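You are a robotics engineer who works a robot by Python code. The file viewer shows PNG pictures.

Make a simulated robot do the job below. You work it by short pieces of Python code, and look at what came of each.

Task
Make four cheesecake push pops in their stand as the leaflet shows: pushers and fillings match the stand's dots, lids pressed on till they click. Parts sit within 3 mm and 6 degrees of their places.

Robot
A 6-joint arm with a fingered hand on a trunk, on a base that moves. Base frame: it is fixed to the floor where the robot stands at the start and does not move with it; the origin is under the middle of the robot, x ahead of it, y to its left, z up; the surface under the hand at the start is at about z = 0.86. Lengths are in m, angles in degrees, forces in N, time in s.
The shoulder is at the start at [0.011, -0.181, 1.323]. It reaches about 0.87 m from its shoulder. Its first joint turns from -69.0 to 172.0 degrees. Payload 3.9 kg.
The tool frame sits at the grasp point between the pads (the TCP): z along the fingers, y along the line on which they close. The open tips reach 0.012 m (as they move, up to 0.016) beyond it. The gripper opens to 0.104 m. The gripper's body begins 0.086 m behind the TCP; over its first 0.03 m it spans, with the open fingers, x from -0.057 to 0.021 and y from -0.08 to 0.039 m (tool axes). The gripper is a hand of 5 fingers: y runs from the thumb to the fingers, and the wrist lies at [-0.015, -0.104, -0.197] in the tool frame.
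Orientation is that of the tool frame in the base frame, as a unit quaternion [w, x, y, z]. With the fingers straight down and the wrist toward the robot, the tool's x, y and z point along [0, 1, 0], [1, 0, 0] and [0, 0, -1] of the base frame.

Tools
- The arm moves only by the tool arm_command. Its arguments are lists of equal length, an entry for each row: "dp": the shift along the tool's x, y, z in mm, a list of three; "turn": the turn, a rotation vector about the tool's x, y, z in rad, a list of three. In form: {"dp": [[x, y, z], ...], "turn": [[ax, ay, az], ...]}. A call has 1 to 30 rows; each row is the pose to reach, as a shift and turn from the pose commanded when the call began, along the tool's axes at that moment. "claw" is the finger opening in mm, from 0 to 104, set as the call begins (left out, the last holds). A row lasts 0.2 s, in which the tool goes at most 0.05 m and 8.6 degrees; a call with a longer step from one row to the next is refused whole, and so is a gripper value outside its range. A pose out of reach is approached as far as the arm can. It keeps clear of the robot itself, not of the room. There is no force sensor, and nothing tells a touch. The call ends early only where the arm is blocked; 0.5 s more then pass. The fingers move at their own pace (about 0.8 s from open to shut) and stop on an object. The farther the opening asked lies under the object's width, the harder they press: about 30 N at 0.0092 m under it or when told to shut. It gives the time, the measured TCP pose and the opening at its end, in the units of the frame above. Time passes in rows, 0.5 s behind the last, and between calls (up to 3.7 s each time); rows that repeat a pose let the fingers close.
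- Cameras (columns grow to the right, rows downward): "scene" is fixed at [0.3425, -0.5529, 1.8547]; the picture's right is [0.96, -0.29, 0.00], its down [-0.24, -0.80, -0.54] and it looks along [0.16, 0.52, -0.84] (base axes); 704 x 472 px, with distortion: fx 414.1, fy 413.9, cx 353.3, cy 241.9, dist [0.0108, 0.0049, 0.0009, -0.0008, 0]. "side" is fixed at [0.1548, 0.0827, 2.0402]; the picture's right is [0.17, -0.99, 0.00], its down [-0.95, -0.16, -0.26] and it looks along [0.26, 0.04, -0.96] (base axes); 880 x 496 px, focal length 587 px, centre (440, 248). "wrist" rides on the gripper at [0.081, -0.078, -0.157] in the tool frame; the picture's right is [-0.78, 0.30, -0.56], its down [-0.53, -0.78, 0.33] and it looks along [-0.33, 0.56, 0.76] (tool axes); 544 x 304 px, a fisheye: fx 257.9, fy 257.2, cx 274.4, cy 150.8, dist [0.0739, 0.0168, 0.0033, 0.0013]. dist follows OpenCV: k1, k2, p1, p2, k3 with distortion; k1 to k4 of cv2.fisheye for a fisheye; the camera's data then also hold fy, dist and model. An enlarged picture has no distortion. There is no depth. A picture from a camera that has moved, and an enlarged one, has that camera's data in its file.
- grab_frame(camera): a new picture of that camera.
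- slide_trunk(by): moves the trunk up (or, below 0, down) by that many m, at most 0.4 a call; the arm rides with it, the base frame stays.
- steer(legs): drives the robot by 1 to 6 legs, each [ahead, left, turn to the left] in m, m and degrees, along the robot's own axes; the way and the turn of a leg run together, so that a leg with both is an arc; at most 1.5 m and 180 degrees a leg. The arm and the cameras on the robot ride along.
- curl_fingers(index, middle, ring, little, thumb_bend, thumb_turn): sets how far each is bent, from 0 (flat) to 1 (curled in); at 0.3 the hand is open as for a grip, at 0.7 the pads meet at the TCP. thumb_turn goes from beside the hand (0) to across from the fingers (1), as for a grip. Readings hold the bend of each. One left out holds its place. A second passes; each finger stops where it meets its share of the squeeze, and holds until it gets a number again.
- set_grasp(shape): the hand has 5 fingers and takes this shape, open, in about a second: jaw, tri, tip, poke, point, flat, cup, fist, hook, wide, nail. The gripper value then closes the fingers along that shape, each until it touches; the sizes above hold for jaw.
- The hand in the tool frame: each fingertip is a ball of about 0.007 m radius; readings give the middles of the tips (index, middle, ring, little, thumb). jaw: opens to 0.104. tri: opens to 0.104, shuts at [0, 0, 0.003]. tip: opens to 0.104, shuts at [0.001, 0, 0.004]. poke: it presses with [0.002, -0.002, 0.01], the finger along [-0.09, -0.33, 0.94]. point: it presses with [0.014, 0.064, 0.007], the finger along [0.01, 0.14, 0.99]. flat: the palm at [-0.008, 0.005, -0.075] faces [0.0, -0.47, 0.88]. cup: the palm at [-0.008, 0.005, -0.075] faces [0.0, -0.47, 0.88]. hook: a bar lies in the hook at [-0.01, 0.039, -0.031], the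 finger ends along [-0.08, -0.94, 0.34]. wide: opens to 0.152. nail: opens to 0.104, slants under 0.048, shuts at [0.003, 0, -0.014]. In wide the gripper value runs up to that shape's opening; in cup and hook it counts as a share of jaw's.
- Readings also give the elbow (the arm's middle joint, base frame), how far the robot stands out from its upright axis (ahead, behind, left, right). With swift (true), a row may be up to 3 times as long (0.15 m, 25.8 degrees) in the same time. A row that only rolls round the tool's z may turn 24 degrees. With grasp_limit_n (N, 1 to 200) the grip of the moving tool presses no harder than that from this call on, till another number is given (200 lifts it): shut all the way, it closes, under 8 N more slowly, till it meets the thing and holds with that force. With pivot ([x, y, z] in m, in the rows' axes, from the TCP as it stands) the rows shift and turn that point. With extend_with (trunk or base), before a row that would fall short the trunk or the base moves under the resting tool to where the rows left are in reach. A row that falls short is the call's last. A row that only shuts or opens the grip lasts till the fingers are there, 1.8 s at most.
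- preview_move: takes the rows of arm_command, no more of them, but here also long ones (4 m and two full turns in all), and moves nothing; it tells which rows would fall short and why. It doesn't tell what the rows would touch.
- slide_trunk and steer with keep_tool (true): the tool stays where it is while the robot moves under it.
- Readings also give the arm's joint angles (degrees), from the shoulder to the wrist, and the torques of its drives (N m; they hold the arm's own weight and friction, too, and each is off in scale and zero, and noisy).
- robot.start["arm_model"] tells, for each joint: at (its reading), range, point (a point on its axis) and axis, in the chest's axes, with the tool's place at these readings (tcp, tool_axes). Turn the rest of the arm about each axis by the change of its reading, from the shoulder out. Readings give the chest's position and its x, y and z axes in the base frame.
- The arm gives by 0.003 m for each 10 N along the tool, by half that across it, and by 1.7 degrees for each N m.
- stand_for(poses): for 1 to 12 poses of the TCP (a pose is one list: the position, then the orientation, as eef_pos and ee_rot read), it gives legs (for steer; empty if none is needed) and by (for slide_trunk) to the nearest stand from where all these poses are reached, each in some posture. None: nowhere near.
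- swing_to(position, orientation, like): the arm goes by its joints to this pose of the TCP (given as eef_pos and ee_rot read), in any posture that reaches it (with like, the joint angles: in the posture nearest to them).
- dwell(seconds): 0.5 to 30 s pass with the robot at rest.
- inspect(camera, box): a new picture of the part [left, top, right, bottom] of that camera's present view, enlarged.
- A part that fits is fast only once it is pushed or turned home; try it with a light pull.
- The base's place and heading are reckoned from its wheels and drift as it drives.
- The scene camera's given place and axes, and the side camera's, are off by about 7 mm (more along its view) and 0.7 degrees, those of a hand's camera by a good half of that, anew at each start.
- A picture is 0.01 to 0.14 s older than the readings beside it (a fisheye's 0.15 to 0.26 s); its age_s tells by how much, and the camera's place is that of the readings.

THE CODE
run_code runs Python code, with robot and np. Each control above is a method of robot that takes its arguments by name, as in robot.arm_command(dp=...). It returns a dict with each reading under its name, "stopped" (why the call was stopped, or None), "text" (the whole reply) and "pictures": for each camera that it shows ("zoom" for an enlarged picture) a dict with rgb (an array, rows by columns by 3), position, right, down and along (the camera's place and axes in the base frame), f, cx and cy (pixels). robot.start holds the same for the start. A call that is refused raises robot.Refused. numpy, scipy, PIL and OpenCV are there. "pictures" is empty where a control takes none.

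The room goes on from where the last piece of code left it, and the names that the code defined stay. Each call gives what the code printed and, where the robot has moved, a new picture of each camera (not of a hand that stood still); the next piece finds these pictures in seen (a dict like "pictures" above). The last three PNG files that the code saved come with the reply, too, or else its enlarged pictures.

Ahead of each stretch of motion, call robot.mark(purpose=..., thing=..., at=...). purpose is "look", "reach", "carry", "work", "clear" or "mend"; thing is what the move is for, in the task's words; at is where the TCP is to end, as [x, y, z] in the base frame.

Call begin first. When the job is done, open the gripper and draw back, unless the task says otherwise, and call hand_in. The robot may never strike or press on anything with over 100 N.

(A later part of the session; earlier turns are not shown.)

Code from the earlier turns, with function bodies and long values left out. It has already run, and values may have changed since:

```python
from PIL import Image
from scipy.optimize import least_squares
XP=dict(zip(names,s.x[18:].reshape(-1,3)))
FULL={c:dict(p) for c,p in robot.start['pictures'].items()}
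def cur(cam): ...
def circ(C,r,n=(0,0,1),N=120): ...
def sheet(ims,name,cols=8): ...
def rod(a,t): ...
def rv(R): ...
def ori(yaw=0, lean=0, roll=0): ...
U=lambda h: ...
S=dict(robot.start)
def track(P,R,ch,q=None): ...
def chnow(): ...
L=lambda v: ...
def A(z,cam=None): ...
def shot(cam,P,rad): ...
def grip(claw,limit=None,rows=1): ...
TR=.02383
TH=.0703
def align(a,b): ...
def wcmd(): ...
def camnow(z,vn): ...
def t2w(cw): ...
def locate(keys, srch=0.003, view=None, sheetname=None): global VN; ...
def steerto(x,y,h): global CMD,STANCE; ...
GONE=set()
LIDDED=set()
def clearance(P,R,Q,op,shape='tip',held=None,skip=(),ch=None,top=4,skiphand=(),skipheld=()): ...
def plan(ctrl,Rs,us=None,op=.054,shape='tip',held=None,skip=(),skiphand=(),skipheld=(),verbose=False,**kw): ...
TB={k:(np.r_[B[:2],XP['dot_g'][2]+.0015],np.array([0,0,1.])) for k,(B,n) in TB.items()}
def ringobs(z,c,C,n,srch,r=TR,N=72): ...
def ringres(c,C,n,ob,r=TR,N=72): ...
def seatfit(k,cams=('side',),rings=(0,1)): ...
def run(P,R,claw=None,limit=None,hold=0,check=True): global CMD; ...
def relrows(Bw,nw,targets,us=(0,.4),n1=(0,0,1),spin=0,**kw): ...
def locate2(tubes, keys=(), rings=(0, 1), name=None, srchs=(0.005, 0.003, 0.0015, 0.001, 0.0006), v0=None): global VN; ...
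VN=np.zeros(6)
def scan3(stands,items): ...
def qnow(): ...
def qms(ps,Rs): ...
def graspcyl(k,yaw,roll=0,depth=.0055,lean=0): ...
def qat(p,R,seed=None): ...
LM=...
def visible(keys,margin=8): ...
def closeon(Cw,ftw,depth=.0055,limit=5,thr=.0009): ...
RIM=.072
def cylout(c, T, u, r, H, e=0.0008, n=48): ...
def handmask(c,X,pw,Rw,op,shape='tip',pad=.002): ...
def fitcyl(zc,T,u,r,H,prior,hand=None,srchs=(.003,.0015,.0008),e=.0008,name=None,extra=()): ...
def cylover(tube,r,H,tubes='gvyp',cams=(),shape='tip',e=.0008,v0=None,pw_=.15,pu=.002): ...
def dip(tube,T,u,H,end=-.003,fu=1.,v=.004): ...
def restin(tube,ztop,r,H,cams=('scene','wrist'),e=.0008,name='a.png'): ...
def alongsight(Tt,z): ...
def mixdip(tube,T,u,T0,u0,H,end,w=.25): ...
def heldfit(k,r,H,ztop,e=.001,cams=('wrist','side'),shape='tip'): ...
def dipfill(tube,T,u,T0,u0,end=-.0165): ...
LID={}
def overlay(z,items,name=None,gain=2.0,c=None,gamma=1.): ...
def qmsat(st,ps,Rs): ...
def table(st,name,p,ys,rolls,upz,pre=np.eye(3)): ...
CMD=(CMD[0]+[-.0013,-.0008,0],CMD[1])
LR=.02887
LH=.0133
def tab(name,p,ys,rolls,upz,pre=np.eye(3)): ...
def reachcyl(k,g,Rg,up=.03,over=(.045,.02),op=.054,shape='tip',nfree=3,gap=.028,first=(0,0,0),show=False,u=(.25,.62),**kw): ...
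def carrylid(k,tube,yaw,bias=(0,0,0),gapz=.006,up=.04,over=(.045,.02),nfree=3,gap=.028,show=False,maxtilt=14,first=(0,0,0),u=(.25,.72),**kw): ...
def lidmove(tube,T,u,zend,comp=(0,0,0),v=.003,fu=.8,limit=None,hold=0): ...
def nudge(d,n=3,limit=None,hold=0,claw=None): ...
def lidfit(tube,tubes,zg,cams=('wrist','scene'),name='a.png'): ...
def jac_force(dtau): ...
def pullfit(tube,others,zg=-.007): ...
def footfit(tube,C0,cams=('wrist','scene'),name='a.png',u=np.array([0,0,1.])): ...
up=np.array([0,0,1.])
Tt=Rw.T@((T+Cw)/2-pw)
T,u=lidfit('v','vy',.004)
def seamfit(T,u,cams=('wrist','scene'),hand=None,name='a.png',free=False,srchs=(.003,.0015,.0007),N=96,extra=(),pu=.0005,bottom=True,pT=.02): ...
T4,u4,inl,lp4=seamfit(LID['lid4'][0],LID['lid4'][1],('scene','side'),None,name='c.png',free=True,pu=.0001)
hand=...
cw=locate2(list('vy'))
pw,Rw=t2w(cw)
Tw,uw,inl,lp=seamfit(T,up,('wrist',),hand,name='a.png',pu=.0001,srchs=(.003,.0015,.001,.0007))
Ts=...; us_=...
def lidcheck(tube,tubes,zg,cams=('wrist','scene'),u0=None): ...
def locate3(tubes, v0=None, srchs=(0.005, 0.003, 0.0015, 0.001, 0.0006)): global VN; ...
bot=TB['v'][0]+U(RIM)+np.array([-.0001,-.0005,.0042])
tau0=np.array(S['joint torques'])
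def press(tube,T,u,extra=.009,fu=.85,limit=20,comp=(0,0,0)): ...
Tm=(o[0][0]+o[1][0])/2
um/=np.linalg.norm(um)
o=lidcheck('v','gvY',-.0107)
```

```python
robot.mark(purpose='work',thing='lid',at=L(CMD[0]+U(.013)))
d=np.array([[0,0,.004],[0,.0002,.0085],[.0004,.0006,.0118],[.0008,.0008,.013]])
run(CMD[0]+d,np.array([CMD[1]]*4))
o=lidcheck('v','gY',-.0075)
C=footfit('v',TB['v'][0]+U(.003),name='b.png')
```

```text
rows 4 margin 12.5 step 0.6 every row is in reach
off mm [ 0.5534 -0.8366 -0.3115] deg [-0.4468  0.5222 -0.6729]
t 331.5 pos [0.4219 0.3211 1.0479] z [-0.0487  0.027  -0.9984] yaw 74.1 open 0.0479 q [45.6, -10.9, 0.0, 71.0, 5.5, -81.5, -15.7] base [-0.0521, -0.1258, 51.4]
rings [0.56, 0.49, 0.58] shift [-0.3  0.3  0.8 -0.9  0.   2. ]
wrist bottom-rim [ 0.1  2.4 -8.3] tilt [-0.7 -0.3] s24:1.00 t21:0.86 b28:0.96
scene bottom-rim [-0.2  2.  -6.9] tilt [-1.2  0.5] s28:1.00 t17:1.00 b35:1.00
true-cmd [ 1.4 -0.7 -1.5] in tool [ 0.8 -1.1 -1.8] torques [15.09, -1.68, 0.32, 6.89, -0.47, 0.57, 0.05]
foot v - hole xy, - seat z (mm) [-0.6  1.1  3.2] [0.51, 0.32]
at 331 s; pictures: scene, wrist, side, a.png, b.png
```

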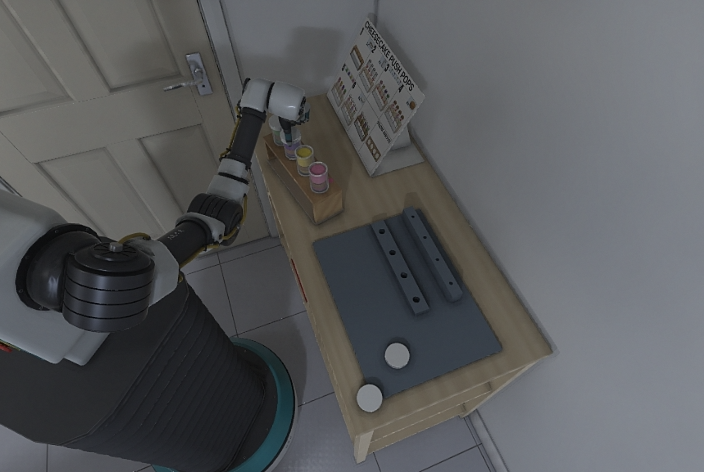

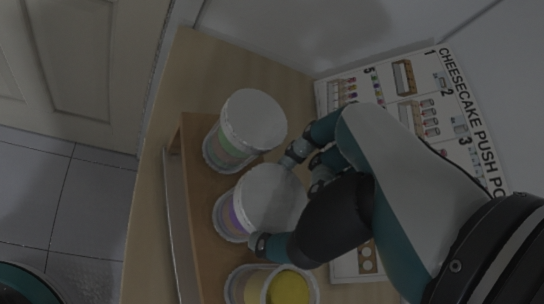

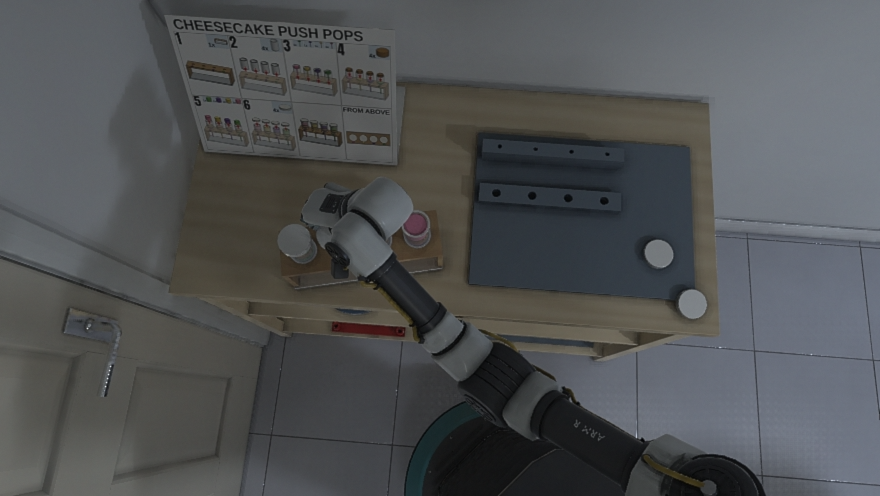

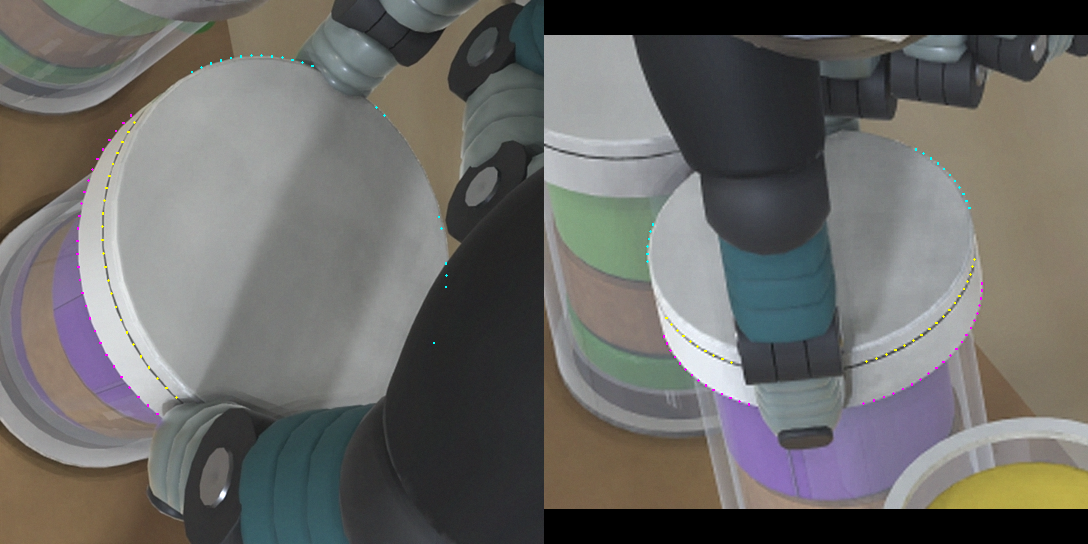

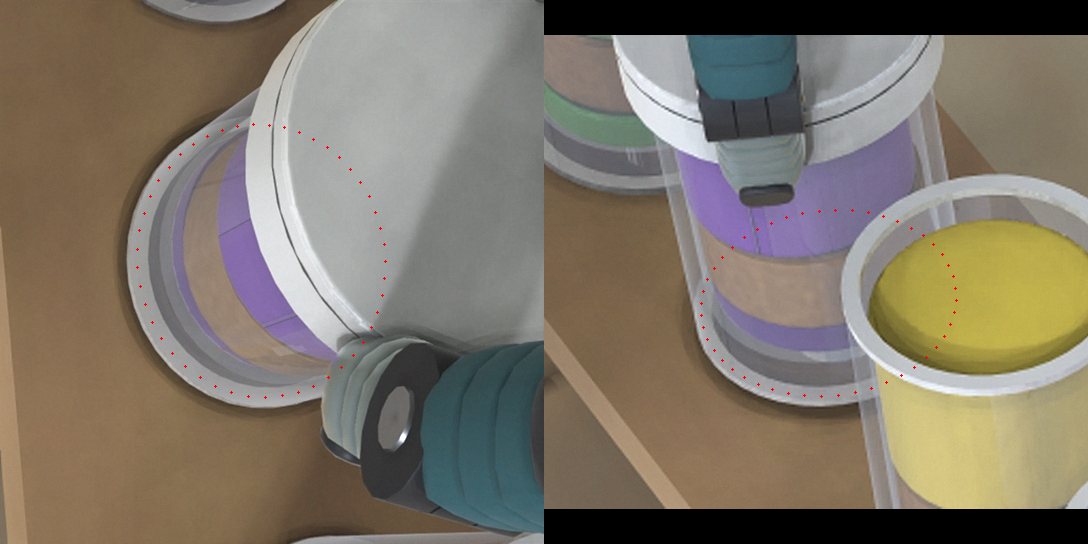

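```python
robot.mark(purpose='carry',thing='violet push pop',at=L(CMD[0]+[.001,-.0005,-.0058]))
d=np.array([[.0007,-.0003,-.001],[.001,-.0005,-.003],[.001,-.0005,-.005],[.001,-.0005,-.0058]])
run(CMD[0]+d,np.array([CMD[1]]*4))
robot.mark(purpose='clear',thing='lid',at=L(CMD[0]))
grip(66); LIDDED.add('v')
o=lidcheck('v','gY',-.0107)
C=footfit('v',TB['v'][0],name='b.png')
```

```text
rows 4 margin 12.6 step 0.3 every row is in reach
off mm [ 1.7534  0.6634 -0.8115] deg [-0.3332  0.507  -0.6754]
t 332.5 pos [0.4241 0.3221 1.0416] z [-0.0484  0.029  -0.9984] yaw 74.1 open 0.0479 q [45.4, -10.7, 0.0, 70.6, 5.7, -80.7, -15.9] base [-0.0521, -0.1258, 51.4]
t 333.8 pos [0.422  0.322  1.0402] z [-0.0487  0.027  -0.9984] yaw 74.1 open 0.0675 q [45.3, -10.7, 0.0, 70.6, 5.7, -80.7, -15.9] base [-0.0521, -0.1258, 51.4]
[[0.0003, 0.0399, 0.0034], [-0.0073, -0.0042, -0.0476], [-0.0256, -0.0057, -0.0592], [-0.0361, -0.0081, -0.0624], [0.0004, -0.0408, 0.0037]] [0.44, 0.93, 0.97, 0.97, 0.43, 1.0]
rings [0.53, 0.46, 0.56] shift [ 0.7  1.1 -1.  -0.7 -0.4  1.1]
wrist bottom-rim [  1.6   1.5 -10.9] tilt [ 0.3 -0.2] s29:1.00 t26:0.88 b32:0.97
scene bottom-rim [  1.4   1.2 -10.7] tilt [0.1 0.2] s27:1.00 t17:1.00 b34:1.00
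true-cmd [ 1.9 -1.2 -0. ] in tool [ 0.8 -0.9 -3.5] torques [14.33, -2.43, 0.01, 6.32, -0.64, 0.51, 0.09]
foot v - hole xy, - seat z (mm) [ 0.1  1.  -1. ] [0.49, 0.32]
at 334 s; pictures: scene, wrist, side, a.png, b.png
```

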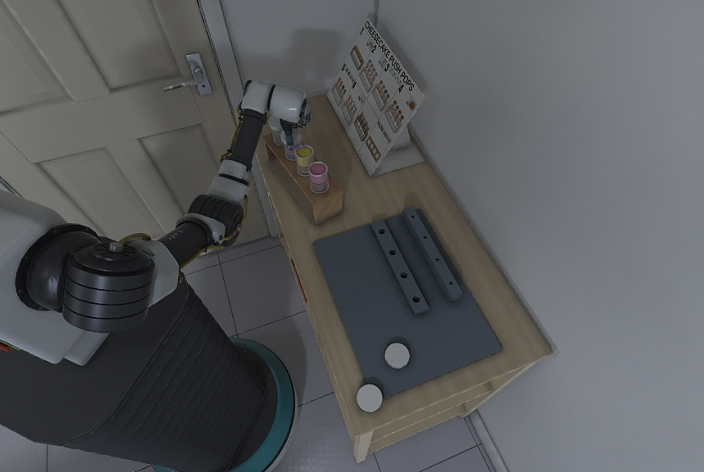

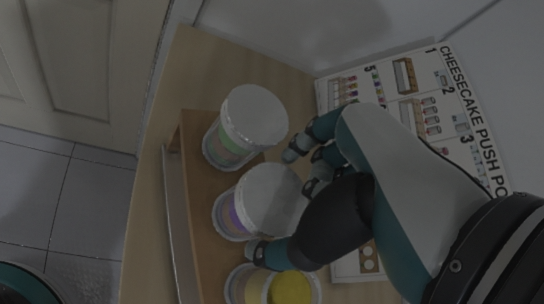

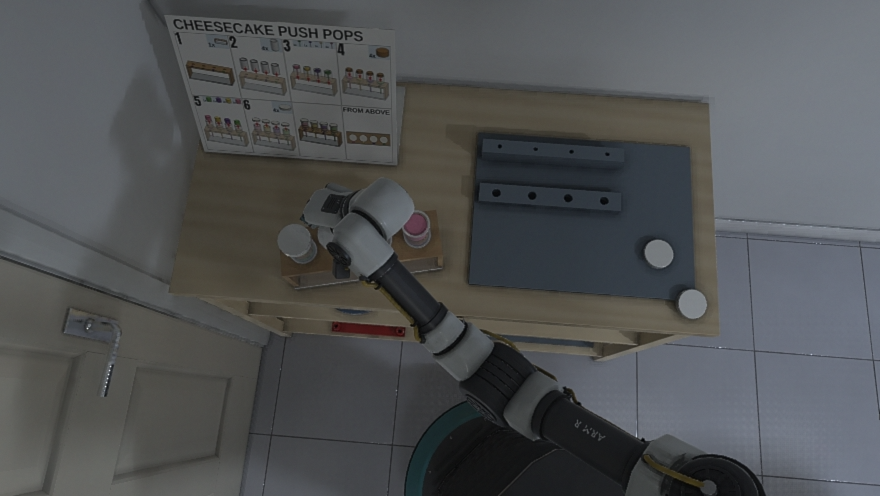

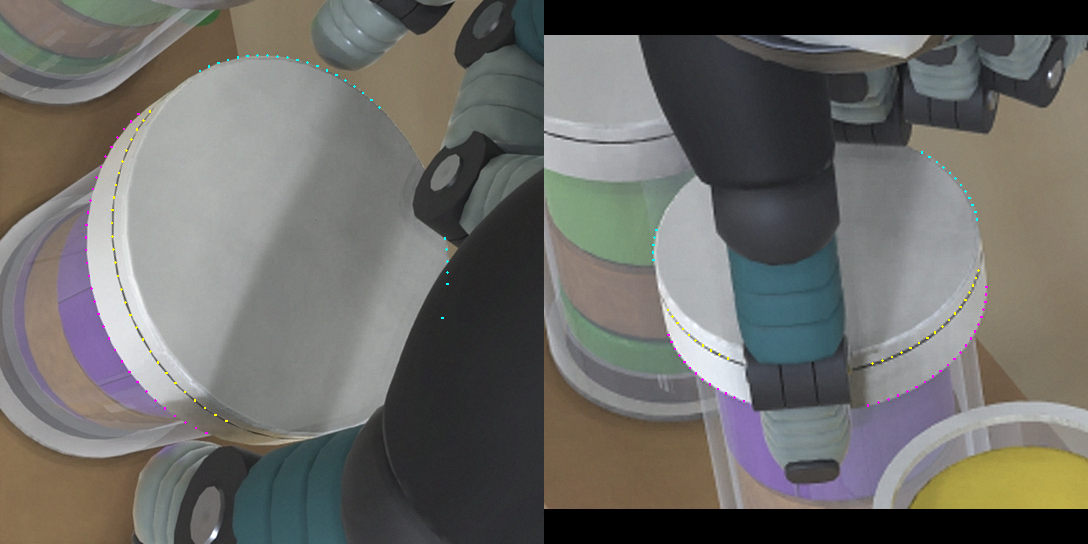

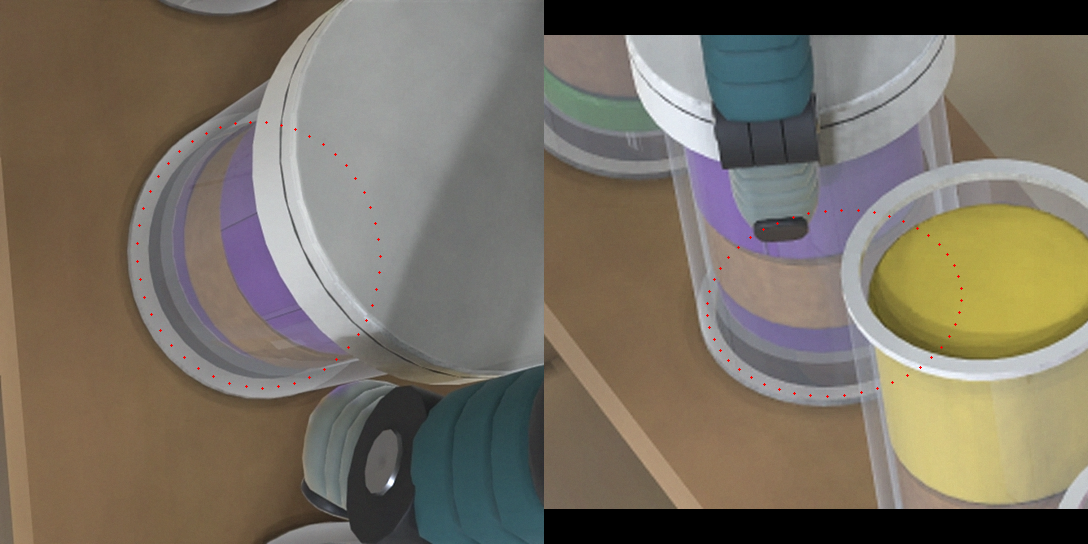

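```python
TB['v']=(np.r_[XP['h_v'][:2]+[.0001,.001],TB['v'][0][2]],np.array([0,0,1.]))
LID['lid4']=(T4,u4); XP['lid4']=T4.copy()
up=np.array([0,0,1.]); pre4=align(up,u4)
x0,y0,h0=S['robot x, y, heading']; print(S['stands out'],S['trunk travel left (down, up)'],chnow()[0])
stands=[(x,y,h,.022) for x in np.arange(-.14,-.03,.02) for y in np.arange(-.22,-.09,.02) for h in (30,35,40,45,51)]
res={}
for roll in (0,8,16):
    items={'lid3':(LID['lid3'][0]-U(.002),[(yw,0,roll) for yw in range(-80,1,10)],U(.05)),
           'y':(TB['y'][0]+U(RIM-.008),[(yw,0,roll) for yw in (52,60,68,75)],U(.05)),
           'lid4':(LID['lid4'][0]-U(.002),[pre4@ori(yw,0,roll) for yw in range(-100,-19,10)],U(.05)),
           'p':(TB['p'][0]+U(RIM-.008),[(yw,0,roll) for yw in (44,52,60,68,75)],U(.05))}
    res[roll]=scan3(stands,items)
m1=np.max([res[r][0][:,:2].min(1) for r in res],0); m2=np.max([res[r][0][:,2:].min(1) for r in res],0); mm=np.minimum(m1,m2)
cost=np.array([np.hypot(s[0]-x0,s[1]-y0)+abs(s[2]-h0)*.004 for s in stands])
for i in sorted(np.where(mm>7)[0],key=lambda i:cost[i])[:14]: print(np.round(stands[i],3),round(cost[i],3),round(mm[i]),{r:(res[r][0][i].round().astype(int).tolist(),res[r][1][i].tolist()) for r in res})
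i=mm.argmax(); print('best',np.round(stands[i],3),mm[i])
```

```text
[0.701, 0.313, 0.284, 0.284] [-0.454, 0.003] [-0.0706 -0.1489  1.3506]
[-0.06  -0.12  35.     0.022] 0.075 8 {0: ([36, -4, 20, 5], [6, 3, 3, 4]), 8: ([35, 5, 19, 12], [5, 3, 3, 4]), 16: ([34, 8, 17, 16], [4, 3, 2, 4])}
[-0.08  -0.14  40.     0.022] 0.077 12 {0: ([35, 7, 12, 15], [6, 3, 2, 4]), 8: ([33, 11, 6, 18], [5, 3, 1, 4]), 16: ([33, 14, 5, 20], [4, 3, 1, 3])}
[-0.06  -0.16  40.     0.022] 0.081 11 {0: ([33, 4, 16, 11], [6, 3, 3, 4]), 8: ([32, 8, 18, 14], [5, 3, 3, 4]), 16: ([32, 11, 16, 18], [4, 3, 2, 4])}
[-0.06  -0.14  35.     0.022] 0.082 7 {0: ([35, -3, 21, 4], [7, 3, 4, 4]), 8: ([35, 4, 21, 10], [5, 3, 3, 4]), 16: ([35, 7, 21, 14], [4, 3, 3, 4])}
[-0.04  -0.16  40.     0.022] 0.082 9 {0: ([30, -2, 16, 5], [6, 3, 3, 4]), 8: ([29, 5, 15, 12], [5, 3, 3, 4]), 16: ([28, 9, 15, 16], [4, 3, 2, 4])}
[-0.08  -0.16  40.     0.022] 0.09 13 {0: ([35, 7, 21, 13], [7, 3, 4, 4]), 8: ([36, 10, 21, 17], [5, 3, 3, 4]), 16: ([35, 13, 17, 20], [4, 3, 2, 4])}
[-0.06  -0.1   35.     0.022] 0.093 7 {0: ([35, -4, 14, 7], [6, 3, 1, 4]), 8: ([33, 6, 7, 14], [4, 3, 1, 4]), 16: ([34, 9, 6, 15], [3, 3, 1, 3])}
[-0.08  -0.12  35.     0.022] 0.094 10 {0: ([37, 3, 22, 10], [7, 3, 4, 4]), 8: ([39, 7, 24, 14], [5, 3, 3, 4]), 16: ([38, 10, 21, 17], [4, 3, 2, 4])}
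[-0.1   -0.14  40.     0.022] 0.096 16 {0: ([37, 10, 17, 17], [6, 3, 2, 4]), 8: ([35, 13, 12, 20], [5, 3, 1, 4]), 16: ([35, 16, 9, 22], [4, 3, 1, 3])}
[-0.08  -0.14  35.     0.022] 0.097 9 {0: ([39, 3, 23, 9], [7, 3, 5, 4]), 8: ([38, 6, 23, 12], [6, 3, 4, 4]), 16: ([38, 9, 24, 16], [4, 3, 3, 4])}
[-0.1   -0.18  45.     0.022] 0.098 11 {0: ([34, 13, 11, 19], [6, 3, 2, 4]), 8: ([32, 16, 4, 23], [5, 3, 1, 4]), 16: ([33, 19, 3, 25], [4, 3, 1, 4])}
[-0.06  -0.2   45.     0.022] 0.1 14 {0: ([31, 8, 16, 14], [6, 3, 4, 4]), 8: ([31, 11, 16, 17], [5, 3, 3, 4]), 16: ([30, 14, 16, 21], [4, 3, 3, 4])}
[-0.06  -0.18  40.     0.022] 0.1 10 {0: ([33, 4, 18, 9], [7, 3, 5, 4]), 8: ([32, 7, 18, 13], [5, 3, 4, 4]), 16: ([33, 10, 19, 16], [4, 3, 3, 4])}
[-0.04  -0.2   45.     0.022] 0.101 12 {0: ([28, 5, 13, 11], [6, 3, 4, 4]), 8: ([27, 9, 14, 15], [5, 3, 3, 4]), 16: ([27, 12, 15, 19], [4, 3, 3, 4])}
best [-0.14  -0.12  40.     0.022] 19.548930095408224
at 334 s; pictures: none, as the robot has not moved
```

```python
a,R0=wcmd()
P,R=plan([a+U(.025),a+U(.045),a+[.012,-.02,.058]],[R0@rod(np.array([0,0,1.]),np.radians(6))],us=(.45,1),op=.066,v=.02,v0=.008,v1=.008)
robot.mark(purpose='clear',thing='lid',at=L(P[-1]))
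run(P,R)
x0,y0,h0=S['robot x, y, heading']; tgt=(-.085,-.16,41.)
Rz=rod(np.array([0,0,1.]),np.radians(tgt[2]-h0)); pe=Rz@(CMD[0]-[x0,y0,0])+[tgt[0],tgt[1],0]; print(pe)
robot.mark(purpose='reach',thing='lid',at=L(pe))
steerto(*tgt)
cur('side');cur('scene'); cw=locate3('vYP'); pw,Rw=t2w(cw); print('true-cmd',(pw-wcmd()[0])*1000,np.degrees(rv(Rw@wcmd()[1].T)))
```

```text
rows 8 margin 12.6 step 2.6 end [ 47. -10.  78.   4. -89. -11.]
  clear [(3, 'hand', 'tube v', 'row 0', 'sph 11'), (4, 'hand', 'tube g', 'row 0', 'sph 0'), (14, 'hand', 'tube y', 'row 0', 'sph 11'), (70, 'hand', 'stand', 'row 0', 'sph 11')]
rows 8 margin 12.6 step 2.6 every row is in reach
off mm [-0.0848  0.8004 -1.6115] deg [-0.0526  0.5047 -0.4858]
t 335.6 pos [0.4342 0.3022 1.0988] z [-0.0485  0.0337 -0.9983] yaw 68.3 open 0.0672 q [47.4, -10.1, 0.0, 78.0, 3.0, -89.1, -10.0] base [-0.0521, -0.1258, 51.4]
[0.4705 0.1724 1.1004]
after steer off mm [ 2.5971  4.7731 -0.8316] [-0.1123  0.4557  0.0175]
t 337.4 pos [0.4694 0.1713 1.0986] z [-0.0414  0.0368 -0.9985] yaw 57.9 open 0.0672 q [47.5, -10.1, 0.0, 77.6, 2.9, -89.0, -10.0] base [-0.0895, -0.1596, 40.5]
rings [0.44, 0.54, 1.0, 0.5, 0.83] shift [-0.3  1.9 -2.6  0.1  1.2  1.9]
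true-cmd [1.0767 2.2068 0.3876] [-0.0472  0.4274 -0.0897]
at 337 s; pictures: scene, wrist, side, 1754_zoom.png, 1755_zoom.png, 1756_zoom.png
```

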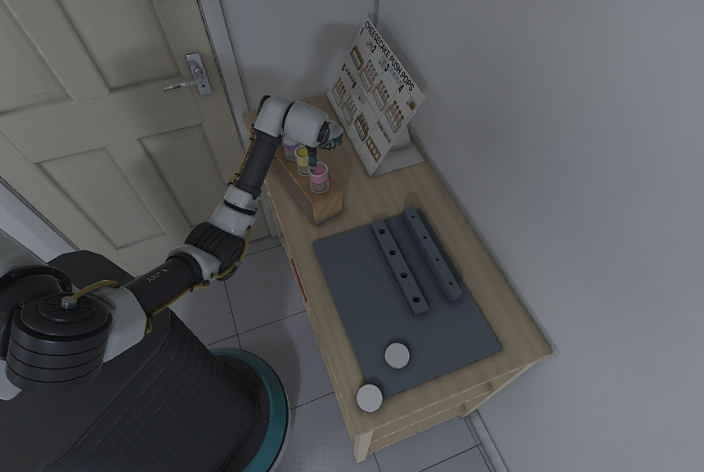

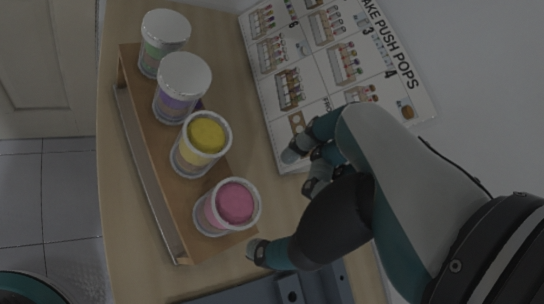

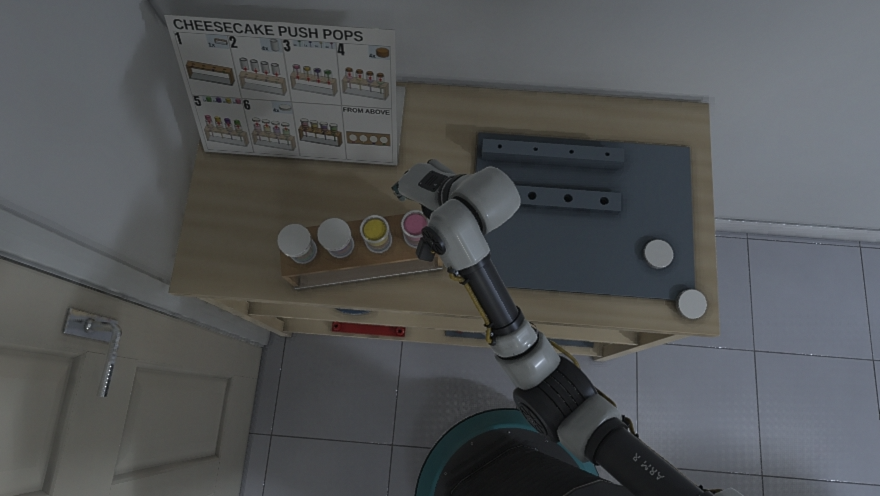

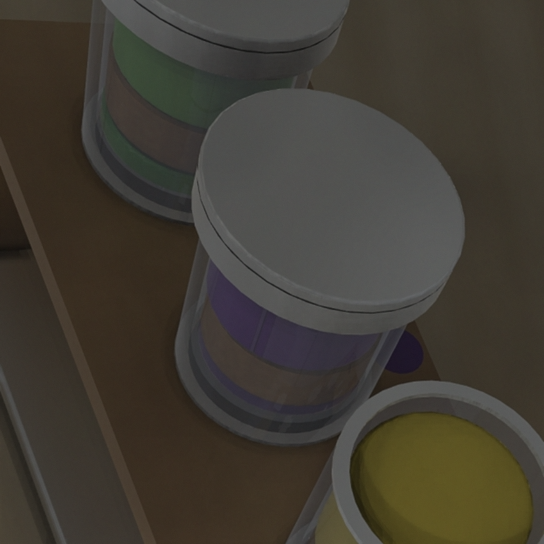

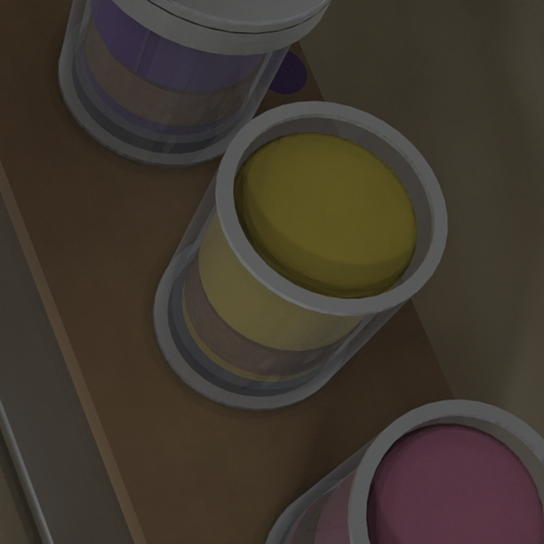

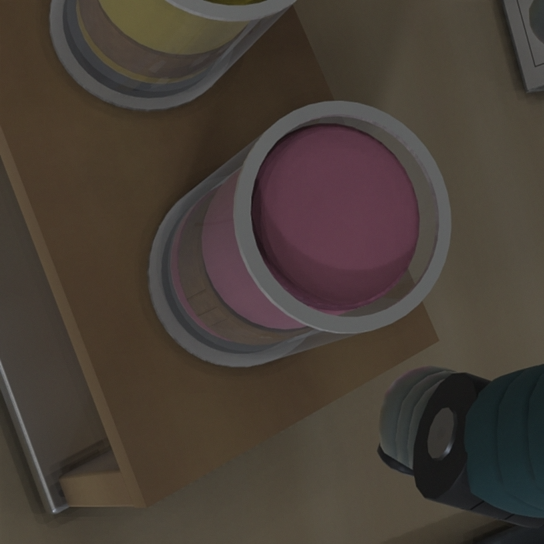

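```python
ch=chnow(); print(ch[0])
tab('lid3',LID['lid3'][0]-U(.002),list(range(-70,11,10)),[0,6,12,18],.05)
tab('y',TB['y'][0]+U(RIM-.008),list(range(57,82,6)),[0,6,12,18],.05)
tab('lid4',LID['lid4'][0]-U(.002),list(range(-100,-19,10)),[0,6,12,18],.05,pre=pre4)
tab('p',TB['p'][0]+U(RIM-.008),list(range(45,82,6)),[0,6,12,18],.05)
g,Rg=graspcyl('lid3',-25,roll=10,depth=0.0005)
a,R0=wcmd(); q0=qnow(); qg=qat(g,Rg)
P,R=reachcyl('lid3',g+[.005,-.0005,-.001],Rg,up=.0,first=np.array([.012,-.04,-.002]),over=(.06,.025),op=.078,show=True,gap=.032,u=(.1,.68),nfree=2)
Q,m,dq=track(P,R,chnow(),np.array(S['joint angles'],float)); print(clearance(P[:-6],R[:-6],Q[:-6],.078,top=6))
```

```text
[-0.1087 -0.1801  1.3505]
lid3 0 {-70: 7, -60: 11, -50: 17, -40: 22, -30: 29, -20: 36, -10: 30, 0: 24, 10: 17} [ -8  37  96   2 -72  71]
lid3 6 {-70: 10, -60: 15, -50: 21, -40: 28, -30: 35, -20: 30, -10: 24, 0: 17, 10: 10} [ -9  37  96   1 -73  83]
lid3 12 {-70: 14, -60: 20, -50: 27, -40: 34, -30: 31, -20: 24, -10: 17, 0: 9, 10: 0} [ -9  36  96  -2 -74  96]
lid3 18 {-70: 18, -60: 25, -50: 33, -40: 34, -30: 27, -20: 19, -10: 10, 0: -1, 10: -6} [-14  38  98  -2 -67 103]
y 0 {57: 5, 63: 6, 69: 7, 75: 8, 81: 10} [ 55 -13  52  11 -75 -31]
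y 6 {57: 7, 63: 8, 69: 10, 75: 11, 81: 12} [ 58 -11  47  18 -76 -30]
y 12 {57: 9, 63: 11, 69: 12, 75: 13, 81: 14} [ 62  -8  39  25 -76 -30]
y 18 {57: 12, 63: 13, 69: 14, 75: 15, 81: 9} [ 62  -7  39  28 -75 -23]
lid4 0 {-100: 2, -90: 5, -80: 11, -70: 17, -60: 19, -50: -9, -40: -9, -30: -9, -20: -9} [-28  43 110   0 -87 124]
lid4 6 {-100: 3, -90: 8, -80: 15, -70: 23, -60: 10, -50: -9, -40: -9, -30: -9, -20: -9} [-28  41 110  -1 -89 134]
lid4 12 {-100: 5, -90: 11, -80: 18, -70: 19, -60: -9, -50: -9, -40: -9, -30: -9, -20: -9} [-31  40 111  -6 -83 140]
lid4 18 {-100: 7, -90: 14, -80: 16, -70: 15, -60: 0, -50: -9, -40: -9, -30: -9, -20: -9} [-29  36 110 -10 -87 148]
p 0 {45: 6, 51: 9, 57: 11, 63: 12, 69: 14, 75: 15, 81: 16} [ 47  -7  68  17 -85 -33]
p 6 {45: 10, 51: 12, 57: 13, 63: 15, 69: 16, 75: 17, 81: 19} [ 50  -4  64  23 -86 -31]
p 12 {45: 13, 51: 15, 57: 16, 63: 18, 69: 19, 75: 20, 81: 21} [ 52  -2  59  29 -87 -30]
p 18 {45: 16, 51: 17, 57: 19, 63: 20, 69: 21, 75: 22, 81: 22} [ 56   0  52  35 -87 -29]
rows 20 margin 14.3 step 11.0 j2 max 48 end [-13.  42.  97.   5. -65.  85.]
  clear [(5, 'hand', 'lid3', 'row 16', 'sph 11'), (5, 'hand', 'tray', 'row 19', 'sph 0'), (42, 'hand', 'tube p', 'row 2', 'sph 0'), (64, 'hand', 'tube y', 'row 0', 'sph 0')]
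[[ 472  160 1100   46   -9   80    4  -90  -10]
 [ 476  145 1096   45   -7   83    5  -91  -10]
 [ 483  123 1089   42   -4   86    7  -92   -7]
 [ 490   93 1077   38   -1   90    8  -91   -2]
 [ 496   57 1062   34    3   95    8  -91    4]
 [ 502   19 1047   28    7  100    8  -89   12]
 [ 508  -23 1034   22   12  105    8  -86   20]
 [ 513  -65 1021   16   17  108    8  -83   29]
 [ 516 -107 1007    9   23  111    9  -80   38]
 [ 519 -147  991    3   29  111    9  -78   48]
 [ 522 -188  974   -2   36  111   10  -76   59]
 [ 526 -229  959   -8   41  110   11  -73   70]
 [ 531 -267  945  -12   46  108   11  -71   80]
 [ 536 -294  930  -15   48  105   11  -69   86]
 [ 537 -306  910  -15   46  102    8  -67   87]
 [ 537 -307  895  -14   43   99    6  -66   86]
 [ 537 -307  888  -13   42   98    6  -65   85]
 [ 537 -306  887  -13   42   98    5  -65   85]
 [ 537 -306  886  -13   42   97    5  -65   85]
 [ 537 -306  886  -13   42   97    5  -65   85]]
(True, 'every row is in reach')
[(40, 'hand', 'lid3', 'row 13', 'sph 0'), (42, 'hand', 'tube p', 'row 2', 'sph 0'), (49, 'hand', 'tray', 'row 13', 'sph 0'), (56, 'hand', 'table', 'row 13', 'sph 0'), (64, 'hand', 'tube y', 'row 0', 'sph 0'), (72, 'hand', 'rail big', 'row 11', 'sph 0')]
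at 337 s; pictures: scene, wrist, side
```

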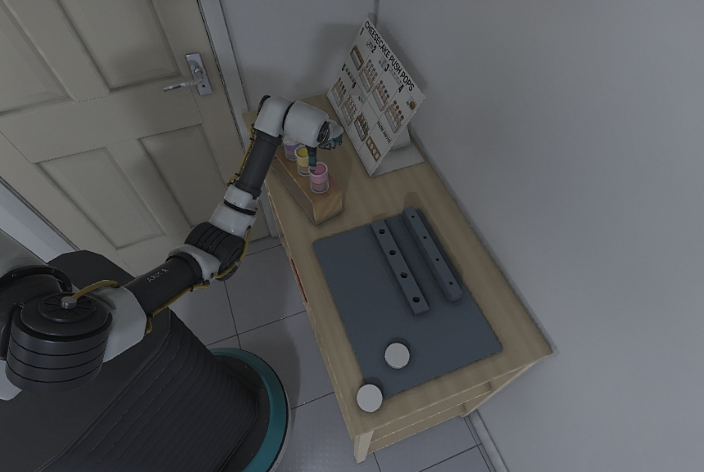

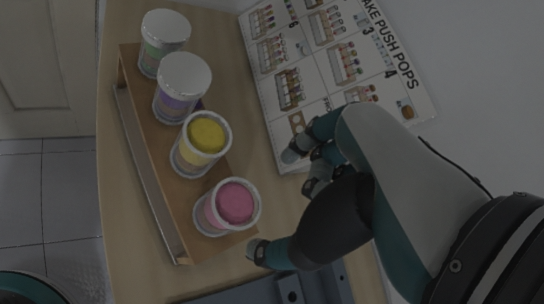

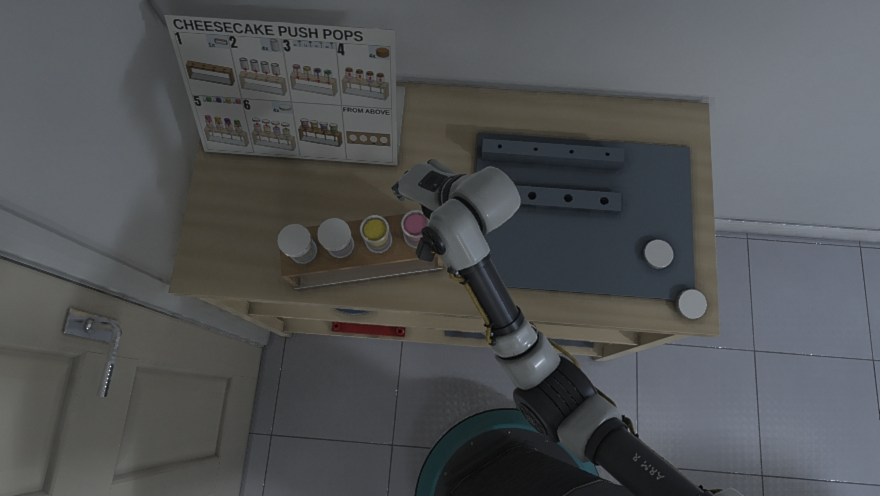

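```python
robot.mark(purpose='reach',thing='lid',at=L(P[-1]))
run(P,R,claw=78,limit=5)
def lidintool(k,u0=None,name='a.png',srchs=(.006,.003,.0015,.001,.0007)):
    # the lid that lies on the table, in the tool frame (wrist camera; its height from the map)
    global VN
    cur('wrist'); cur('side'); cur('scene'); cw,o=locate([x for x in visible(LM) if x!=k],srch=.005); pw,Rw=t2w(cw); hand=(pw,Rw,S['opening']+.004,'tip'); u0=LID[k][1] if u0 is None else u0
    T,u,inl,_=seamfit(LID[k][0],u0,('wrist',),hand,name=name,pu=.0003,srchs=srchs,pT=.005)
    ft=np.array(S['fingertips'])[[0,4]]; ftw=pw+ft@Rw.T
    print('lid - map',np.round((T-LID[k][0])*1000,1),'tilt',np.round(np.degrees(u[:2]),1),inl,'true-cmd',np.round((pw-wcmd()[0])*1000,1))
    print('top in tool',np.round(Rw.T@(T-pw)*1000,1),'tips below top',np.round((T-ftw)@u*1000,1),'mid of tips - centre',np.round((ftw.mean(0)-T)*1000,1))
    return Rw.T@(T-pw),Rw.T@u,T,u,ftw
Tt,ut,Cw,uw,ftw=lidintool('lid3')
for k in 'yp': seatfit(k,cams=('side','scene'))
for k in 'gv': seatfit(k,cams=('side',),rings=(0,))
```

```text
rows 20 margin 14.3 step 11.0 every row is in reach
off mm [-0.202   3.5234 -2.3083] deg [-0.0924  0.4369 -0.123 ]
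t 342.6 pos [ 0.5363 -0.3029  0.8837] z [ 0.0667  0.1554 -0.9856] yaw -25.3 open 0.0786 q [-12.1, 40.2, 0.0, 98.0, 4.6, -66.3, 83.7] base [-0.0895, -0.1595, 40.5]
located by [('rb3', 1.0), ('rb4', 1.0)] shift [-0.1  0.6 -0.3 -0.1 -0.1 -0.1] res 0.1
lid - map [ 0.3 -0.3 -0.5] tilt [-0.2  0.4] s23:1.00 t28:0.89 b28:1.00 true-cmd [-0.9  4.  -0.5]
top in tool [-4.8 -2.8  1.3] tips below top [1.8 0.7] mid of tips - centre [ 4.4  4.1 -1.3]
tube y off hole mm [-0.4912  0.3627] [0.54, 0.93, 0.14, 0.71]
tube p off hole mm [-0.5432 -1.6705] [0.5, 0.82, 0.28, 0.76]
tube g off hole mm [-0.9246 -0.8118] [0.53]
tube v off hole mm [-0.1746  0.8154] [0.53]
at 343 s; pictures: scene, wrist, side, a.png
```

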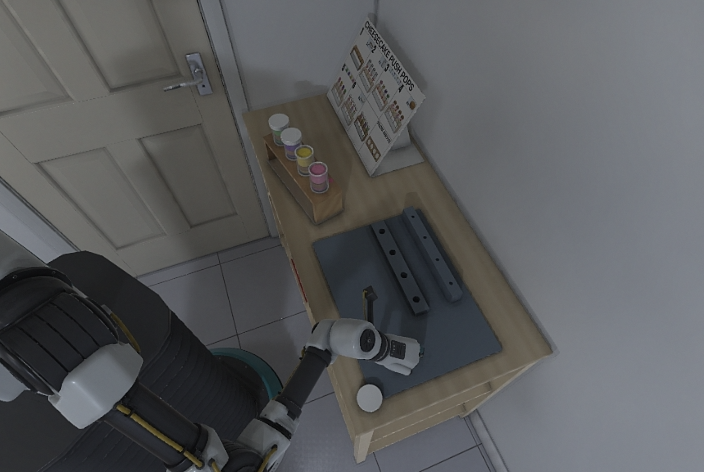

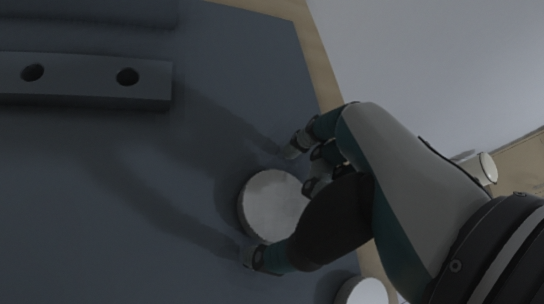

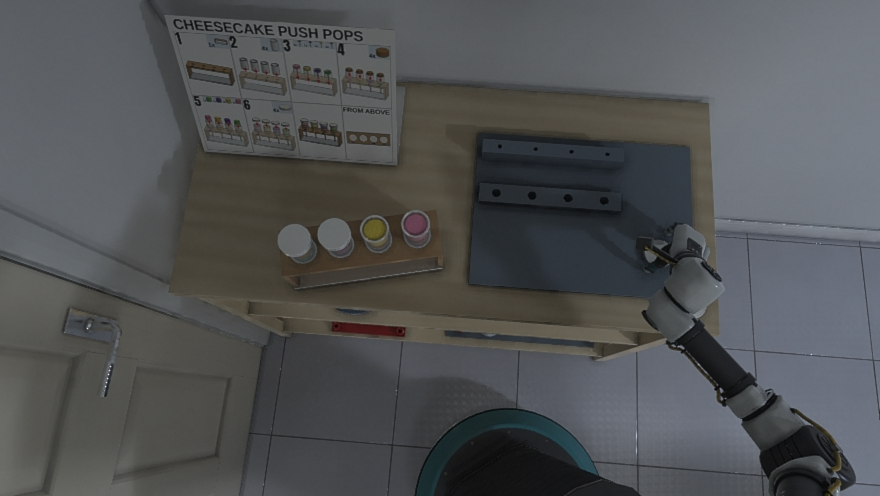

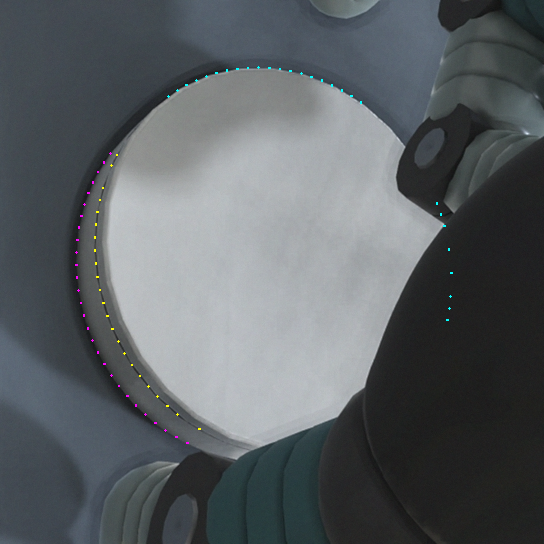

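```python
robot.mark(purpose='reach',thing='lid',at=L(CMD[0]+[-.004,-.004,-.003]))
closeon(Cw+[.0006,0,0],ftw,depth=.0044,limit=5)
Tt,ut,Cw,uw,ftw=lidintool('lid3')
```

```text
correction [-3.7784 -4.0934 -3.1485]
rows 6 margin 46.0 step 0.2 every row is in reach
off mm [-1.7236  3.9168 -1.8598] deg [-0.0924  0.4369 -0.123 ]
t 344.2 pos [ 0.531  -0.3066  0.881 ] z [ 0.0667  0.1554 -0.9856] yaw -25.3 open 0.0527 q [-13.5, 40.7, 0.0, 98.3, 4.5, -65.5, 84.6] base [-0.0895, -0.1595, 40.5]
[[0.0011, 0.0331, 0.0038], [-0.0091, -0.004, -0.0513], [-0.0255, -0.007, -0.06], [-0.0371, -0.0079, -0.0657], [-0.0001, -0.0363, 0.0038]] [0.5, 0.96, 0.98, 0.99, 0.5, 1.0]
located by [('rb3', 1.0), ('rb4', 1.0)] shift [-0.3  0.3 -0.9  0.1 -0.2 -0.3] res 0.2
lid - map [  5.4  -5.8 -15.7] tilt [-13.2  -1.2] s20:0.90 t14:0.50 b29:0.59 true-cmd [ 0.   5.  -1.3]
top in tool [-5.5  5.5 12.5] tips below top [ -3.  -17.5] mid of tips - centre [-4.5  7.   9.6]
at 344 s; pictures: scene, wrist, side, a.png
```

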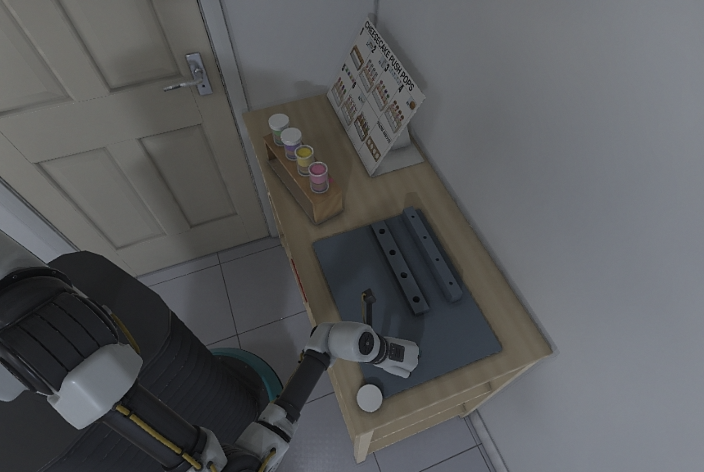

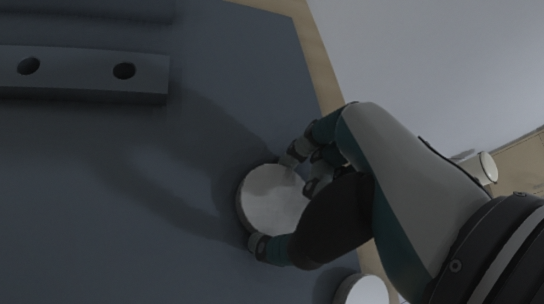

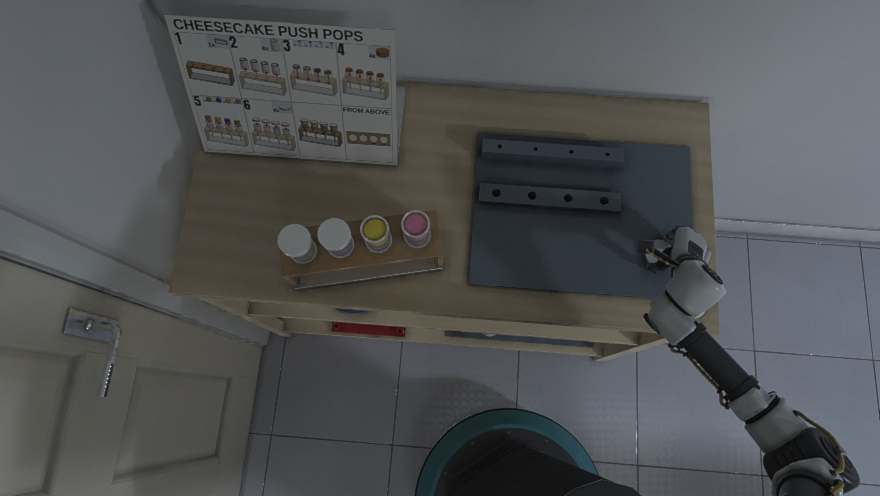

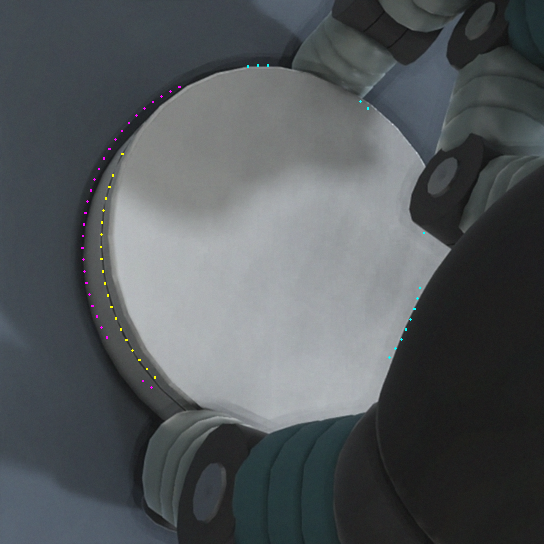

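```python
Tt,ut,Cw,uw,ftw=lidintool('lid3',srchs=(.0015,.001,.0007))
pw,Rw=t2w(camnow(FULL['wrist']|{'cam':'wrist'},VN))
T,u,inl=fitcyl([(q,A(q)) for q in [shot('wrist',LID['lid3'][0]-U(LH/2),.045)]],LID['lid3'][0],up,LR,LH,lambda T,m:np.r_[[(T[2]-LID['lid3'][0][2])*.2]*2,np.tile((m-up)*.002,2)],hand=(pw,Rw,S['opening']+.004,'tip'),name='b.png',e=.0005,srchs=(.002,.0012,.0008))
print((T-LID['lid3'][0])*1000,np.degrees(u[:2]),inl)
```

```text
located by [('rb3', 1.0), ('rb4', 1.0)] shift [-0.3  0.3 -0.9  0.1 -0.2 -0.3] res 0.2
lid - map [ 1.1 -1.6 -1.9] tilt [-1.6  0.3] s20:1.00 t27:0.89 b24:1.00 true-cmd [ 0.   5.  -1.3]
top in tool [-1.2 -0.3 -0.7] tips below top [5.3 3. ] mid of tips - centre [-0.2  2.7 -4.2]
[ 0.7031 -0.9871  0.0273] [ 0.5868 -0.3613] [(29, 0.97)]
at 344 s; pictures: a.png, b.png
```

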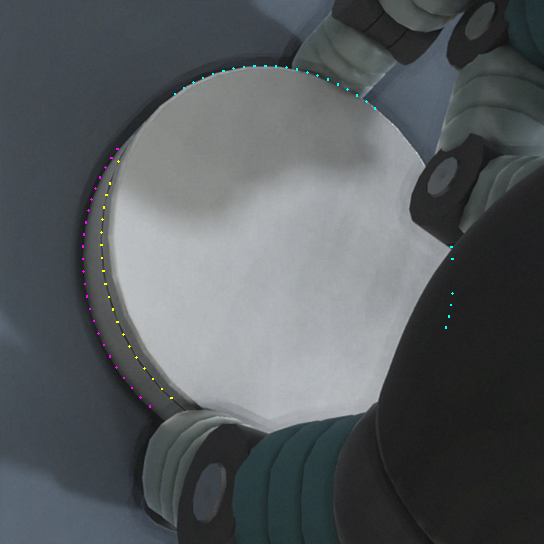

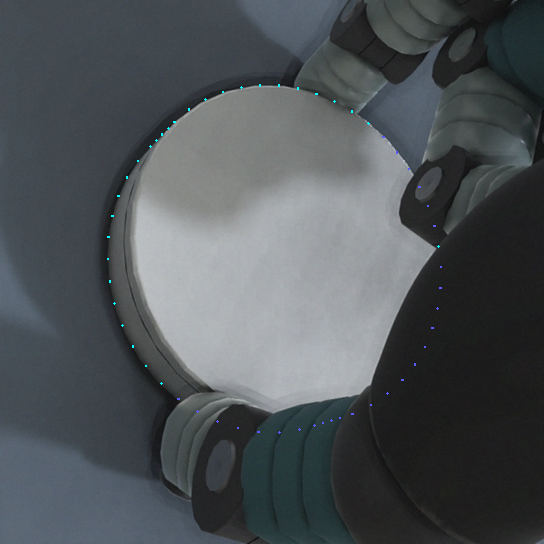

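```python
Tt=Rw.T@(T-pw); ut=Rw.T@up; print(Tt,ut)
P,R,b=carrylid('lid3','y',74,bias=(.002,.003,0),gapz=.005,show=True)
Q,m,dq=track(P,R,chnow(),np.array(S['joint angles'],float))
held=[tuple(q)+(.003,) for h in (.003,LH-.003) for q in circ(Tt-ut*h,LR-.003,ut,14)]
cl=clearance(P[3:-6],R[3:-6],Q[3:-6],.058,held=held,skip=('lid3',),top=1)
assert cl[0][0]>=20
robot.mark(purpose='carry',thing='lid',at=L(P[-1]))
run(P,R); GONE.add('lid3')
def lidcheck(tube,tubes,zg=None,cams=('wrist','scene'),srchs=(.003,.0015,.001,.0007)):
    cur('wrist');cur('side');cur('scene')
    cw=locate3(tubes); pw,Rw=t2w(cw); B=TB[tube][0]; up=np.array([0,0,1.]); hand=(pw,Rw,S['opening']+.004,'tip'); out=[]
    T0,u0=(pw+Rw@Tt,Rw@ut) if zg is None else (B+U(RIM+zg+LH),up)
    print('expected bottom-rim',np.round((T0-u0*LH-B-U(RIM))*1000,1),'tilt',np.round(np.degrees(u0[:2]),1)); ims=[]
    for c in cams:
        T,u,inl,_=seamfit(T0,u0,(c,),hand,name='a.png',pu=.0002,srchs=srchs); out.append((T,u)); ims.append(Image.open('a.png').copy())
        print(c,'bottom-rim',np.round((T-u*LH-B-U(RIM))*1000,1),'tilt',np.round(np.degrees(u[:2]),1),inl)
    sheet(ims,'a.png',3)
    print('true-cmd',np.round((pw-wcmd()[0])*1000,1),'in tool',np.round(Rw.T@(out[0][0]-pw)*1000,1),'torques',S['joint torques']); return out
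o=lidcheck('y','vyP')
```

```text
[-0.0004 -0.0009 -0.0026] [ 0.1687 -0.009  -0.9856]
rows 22 margin 11.7 step 9.3 j2 max 46 end [ 58. -11.  51.  16. -79. -21.]
  clear [(6, 'held', 'tube y', 'row 21', 'sph 21'), (8, 'hand', 'tube y', 'row 21', 'sph 0'), (9, 'held', 'tray', 'row 0', 'sph 19'), (10, 'hand', 'tray', 'row 0', 'sph 0')]
[[ 533 -311  891  -15   43   99    6  -65   86]
 [ 533 -307  908  -16   46  102    8  -67   87]
 [ 532 -288  925  -14   46  105    9  -70   85]
 [ 531 -258  941  -10   43  107   10  -72   79]
 [ 530 -219  960   -5   39  109   10  -75   70]
 [ 529 -178  979    1   34  110   11  -78   61]
 [ 527 -135  995    7   28  109   11  -80   52]
 [ 525  -92 1009   14   23  107   12  -83   43]
 [ 523  -48 1023   20   18  103   13  -85   34]
 [ 520   -5 1038   27   13   99   14  -87   26]
 [ 517   37 1052   33    8   93   15  -89   18]
 [ 511   80 1065   39    4   86   15  -90   10]
 [ 501  122 1076   45    0   79   16  -89    3]
 [ 488  163 1085   50   -3   72   16  -88   -4]
 [ 471  199 1090   54   -7   64   16  -87  -10]
 [ 456  227 1092   57   -9   59   16  -85  -15]
 [ 444  245 1084   59  -11   54   16  -82  -19]
 [ 442  248 1068   58  -11   52   16  -80  -20]
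 [ 441  248 1061   58  -11   51   16  -79  -21]
 [ 441  248 1060   58  -11   51   16  -79  -21]
 [ 441  248 1059   58  -11   51   16  -79  -21]
 [ 441  248 1059   58  -11   51   16  -79  -21]]
  most tilt 6 (True, 'every row is in reach')
  mid [(29, 'held', 'tube p', 'row 9', 'sph 27'), (35, 'hand', 'tube p', 'row 10', 'sph 0'), (38, 'hand', 'tube y', 'row 12', 'sph 0'), (38, 'held', 'tube y', 'row 12', 'sph 24'), (54, 'hand', 'tube v', 'row 12', 'sph 0'), (56, 'held', 'tube v', 'row 12', 'sph 26')]
rows 22 margin 11.7 step 9.3 every row is in reach
off mm [ 1.444   3.6614 -3.18  ] deg [-0.0668  0.768  -0.0355]
t 349.5 pos [0.4429 0.2519 1.0562] z [-0.1777  0.0375 -0.9834] yaw 73.8 open 0.053 q [58.3, -11.2, 0.0, 50.1, 16.9, -78.9, -20.4] base [-0.0895, -0.1595, 40.5]
rings [0.51, 0.44, 0.46, 0.65] shift [ 0.7 -0.1 -0.5  0.3 -0.5  0.3]
expected bottom-rim [-0.3  1.   4.6] tilt [0.8 0.1]
wrist bottom-rim [-0.2  2.1  3.1] tilt [ 1.8 -1.8] s21:1.00 t25:0.88 b25:1.00
scene bottom-rim [-0.8  0.9  4.3] tilt [ 1.2 -0.8] s29:1.00 t18:1.00 b35:0.94
true-cmd [ 1.9  4.  -0.4] in tool [-0.8 -0.2 -1.1] torques [15.67, -1.71, 0.06, 6.94, -0.44, 0.32, 0.08]
at 350 s; pictures: scene, wrist, side, a.png
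```

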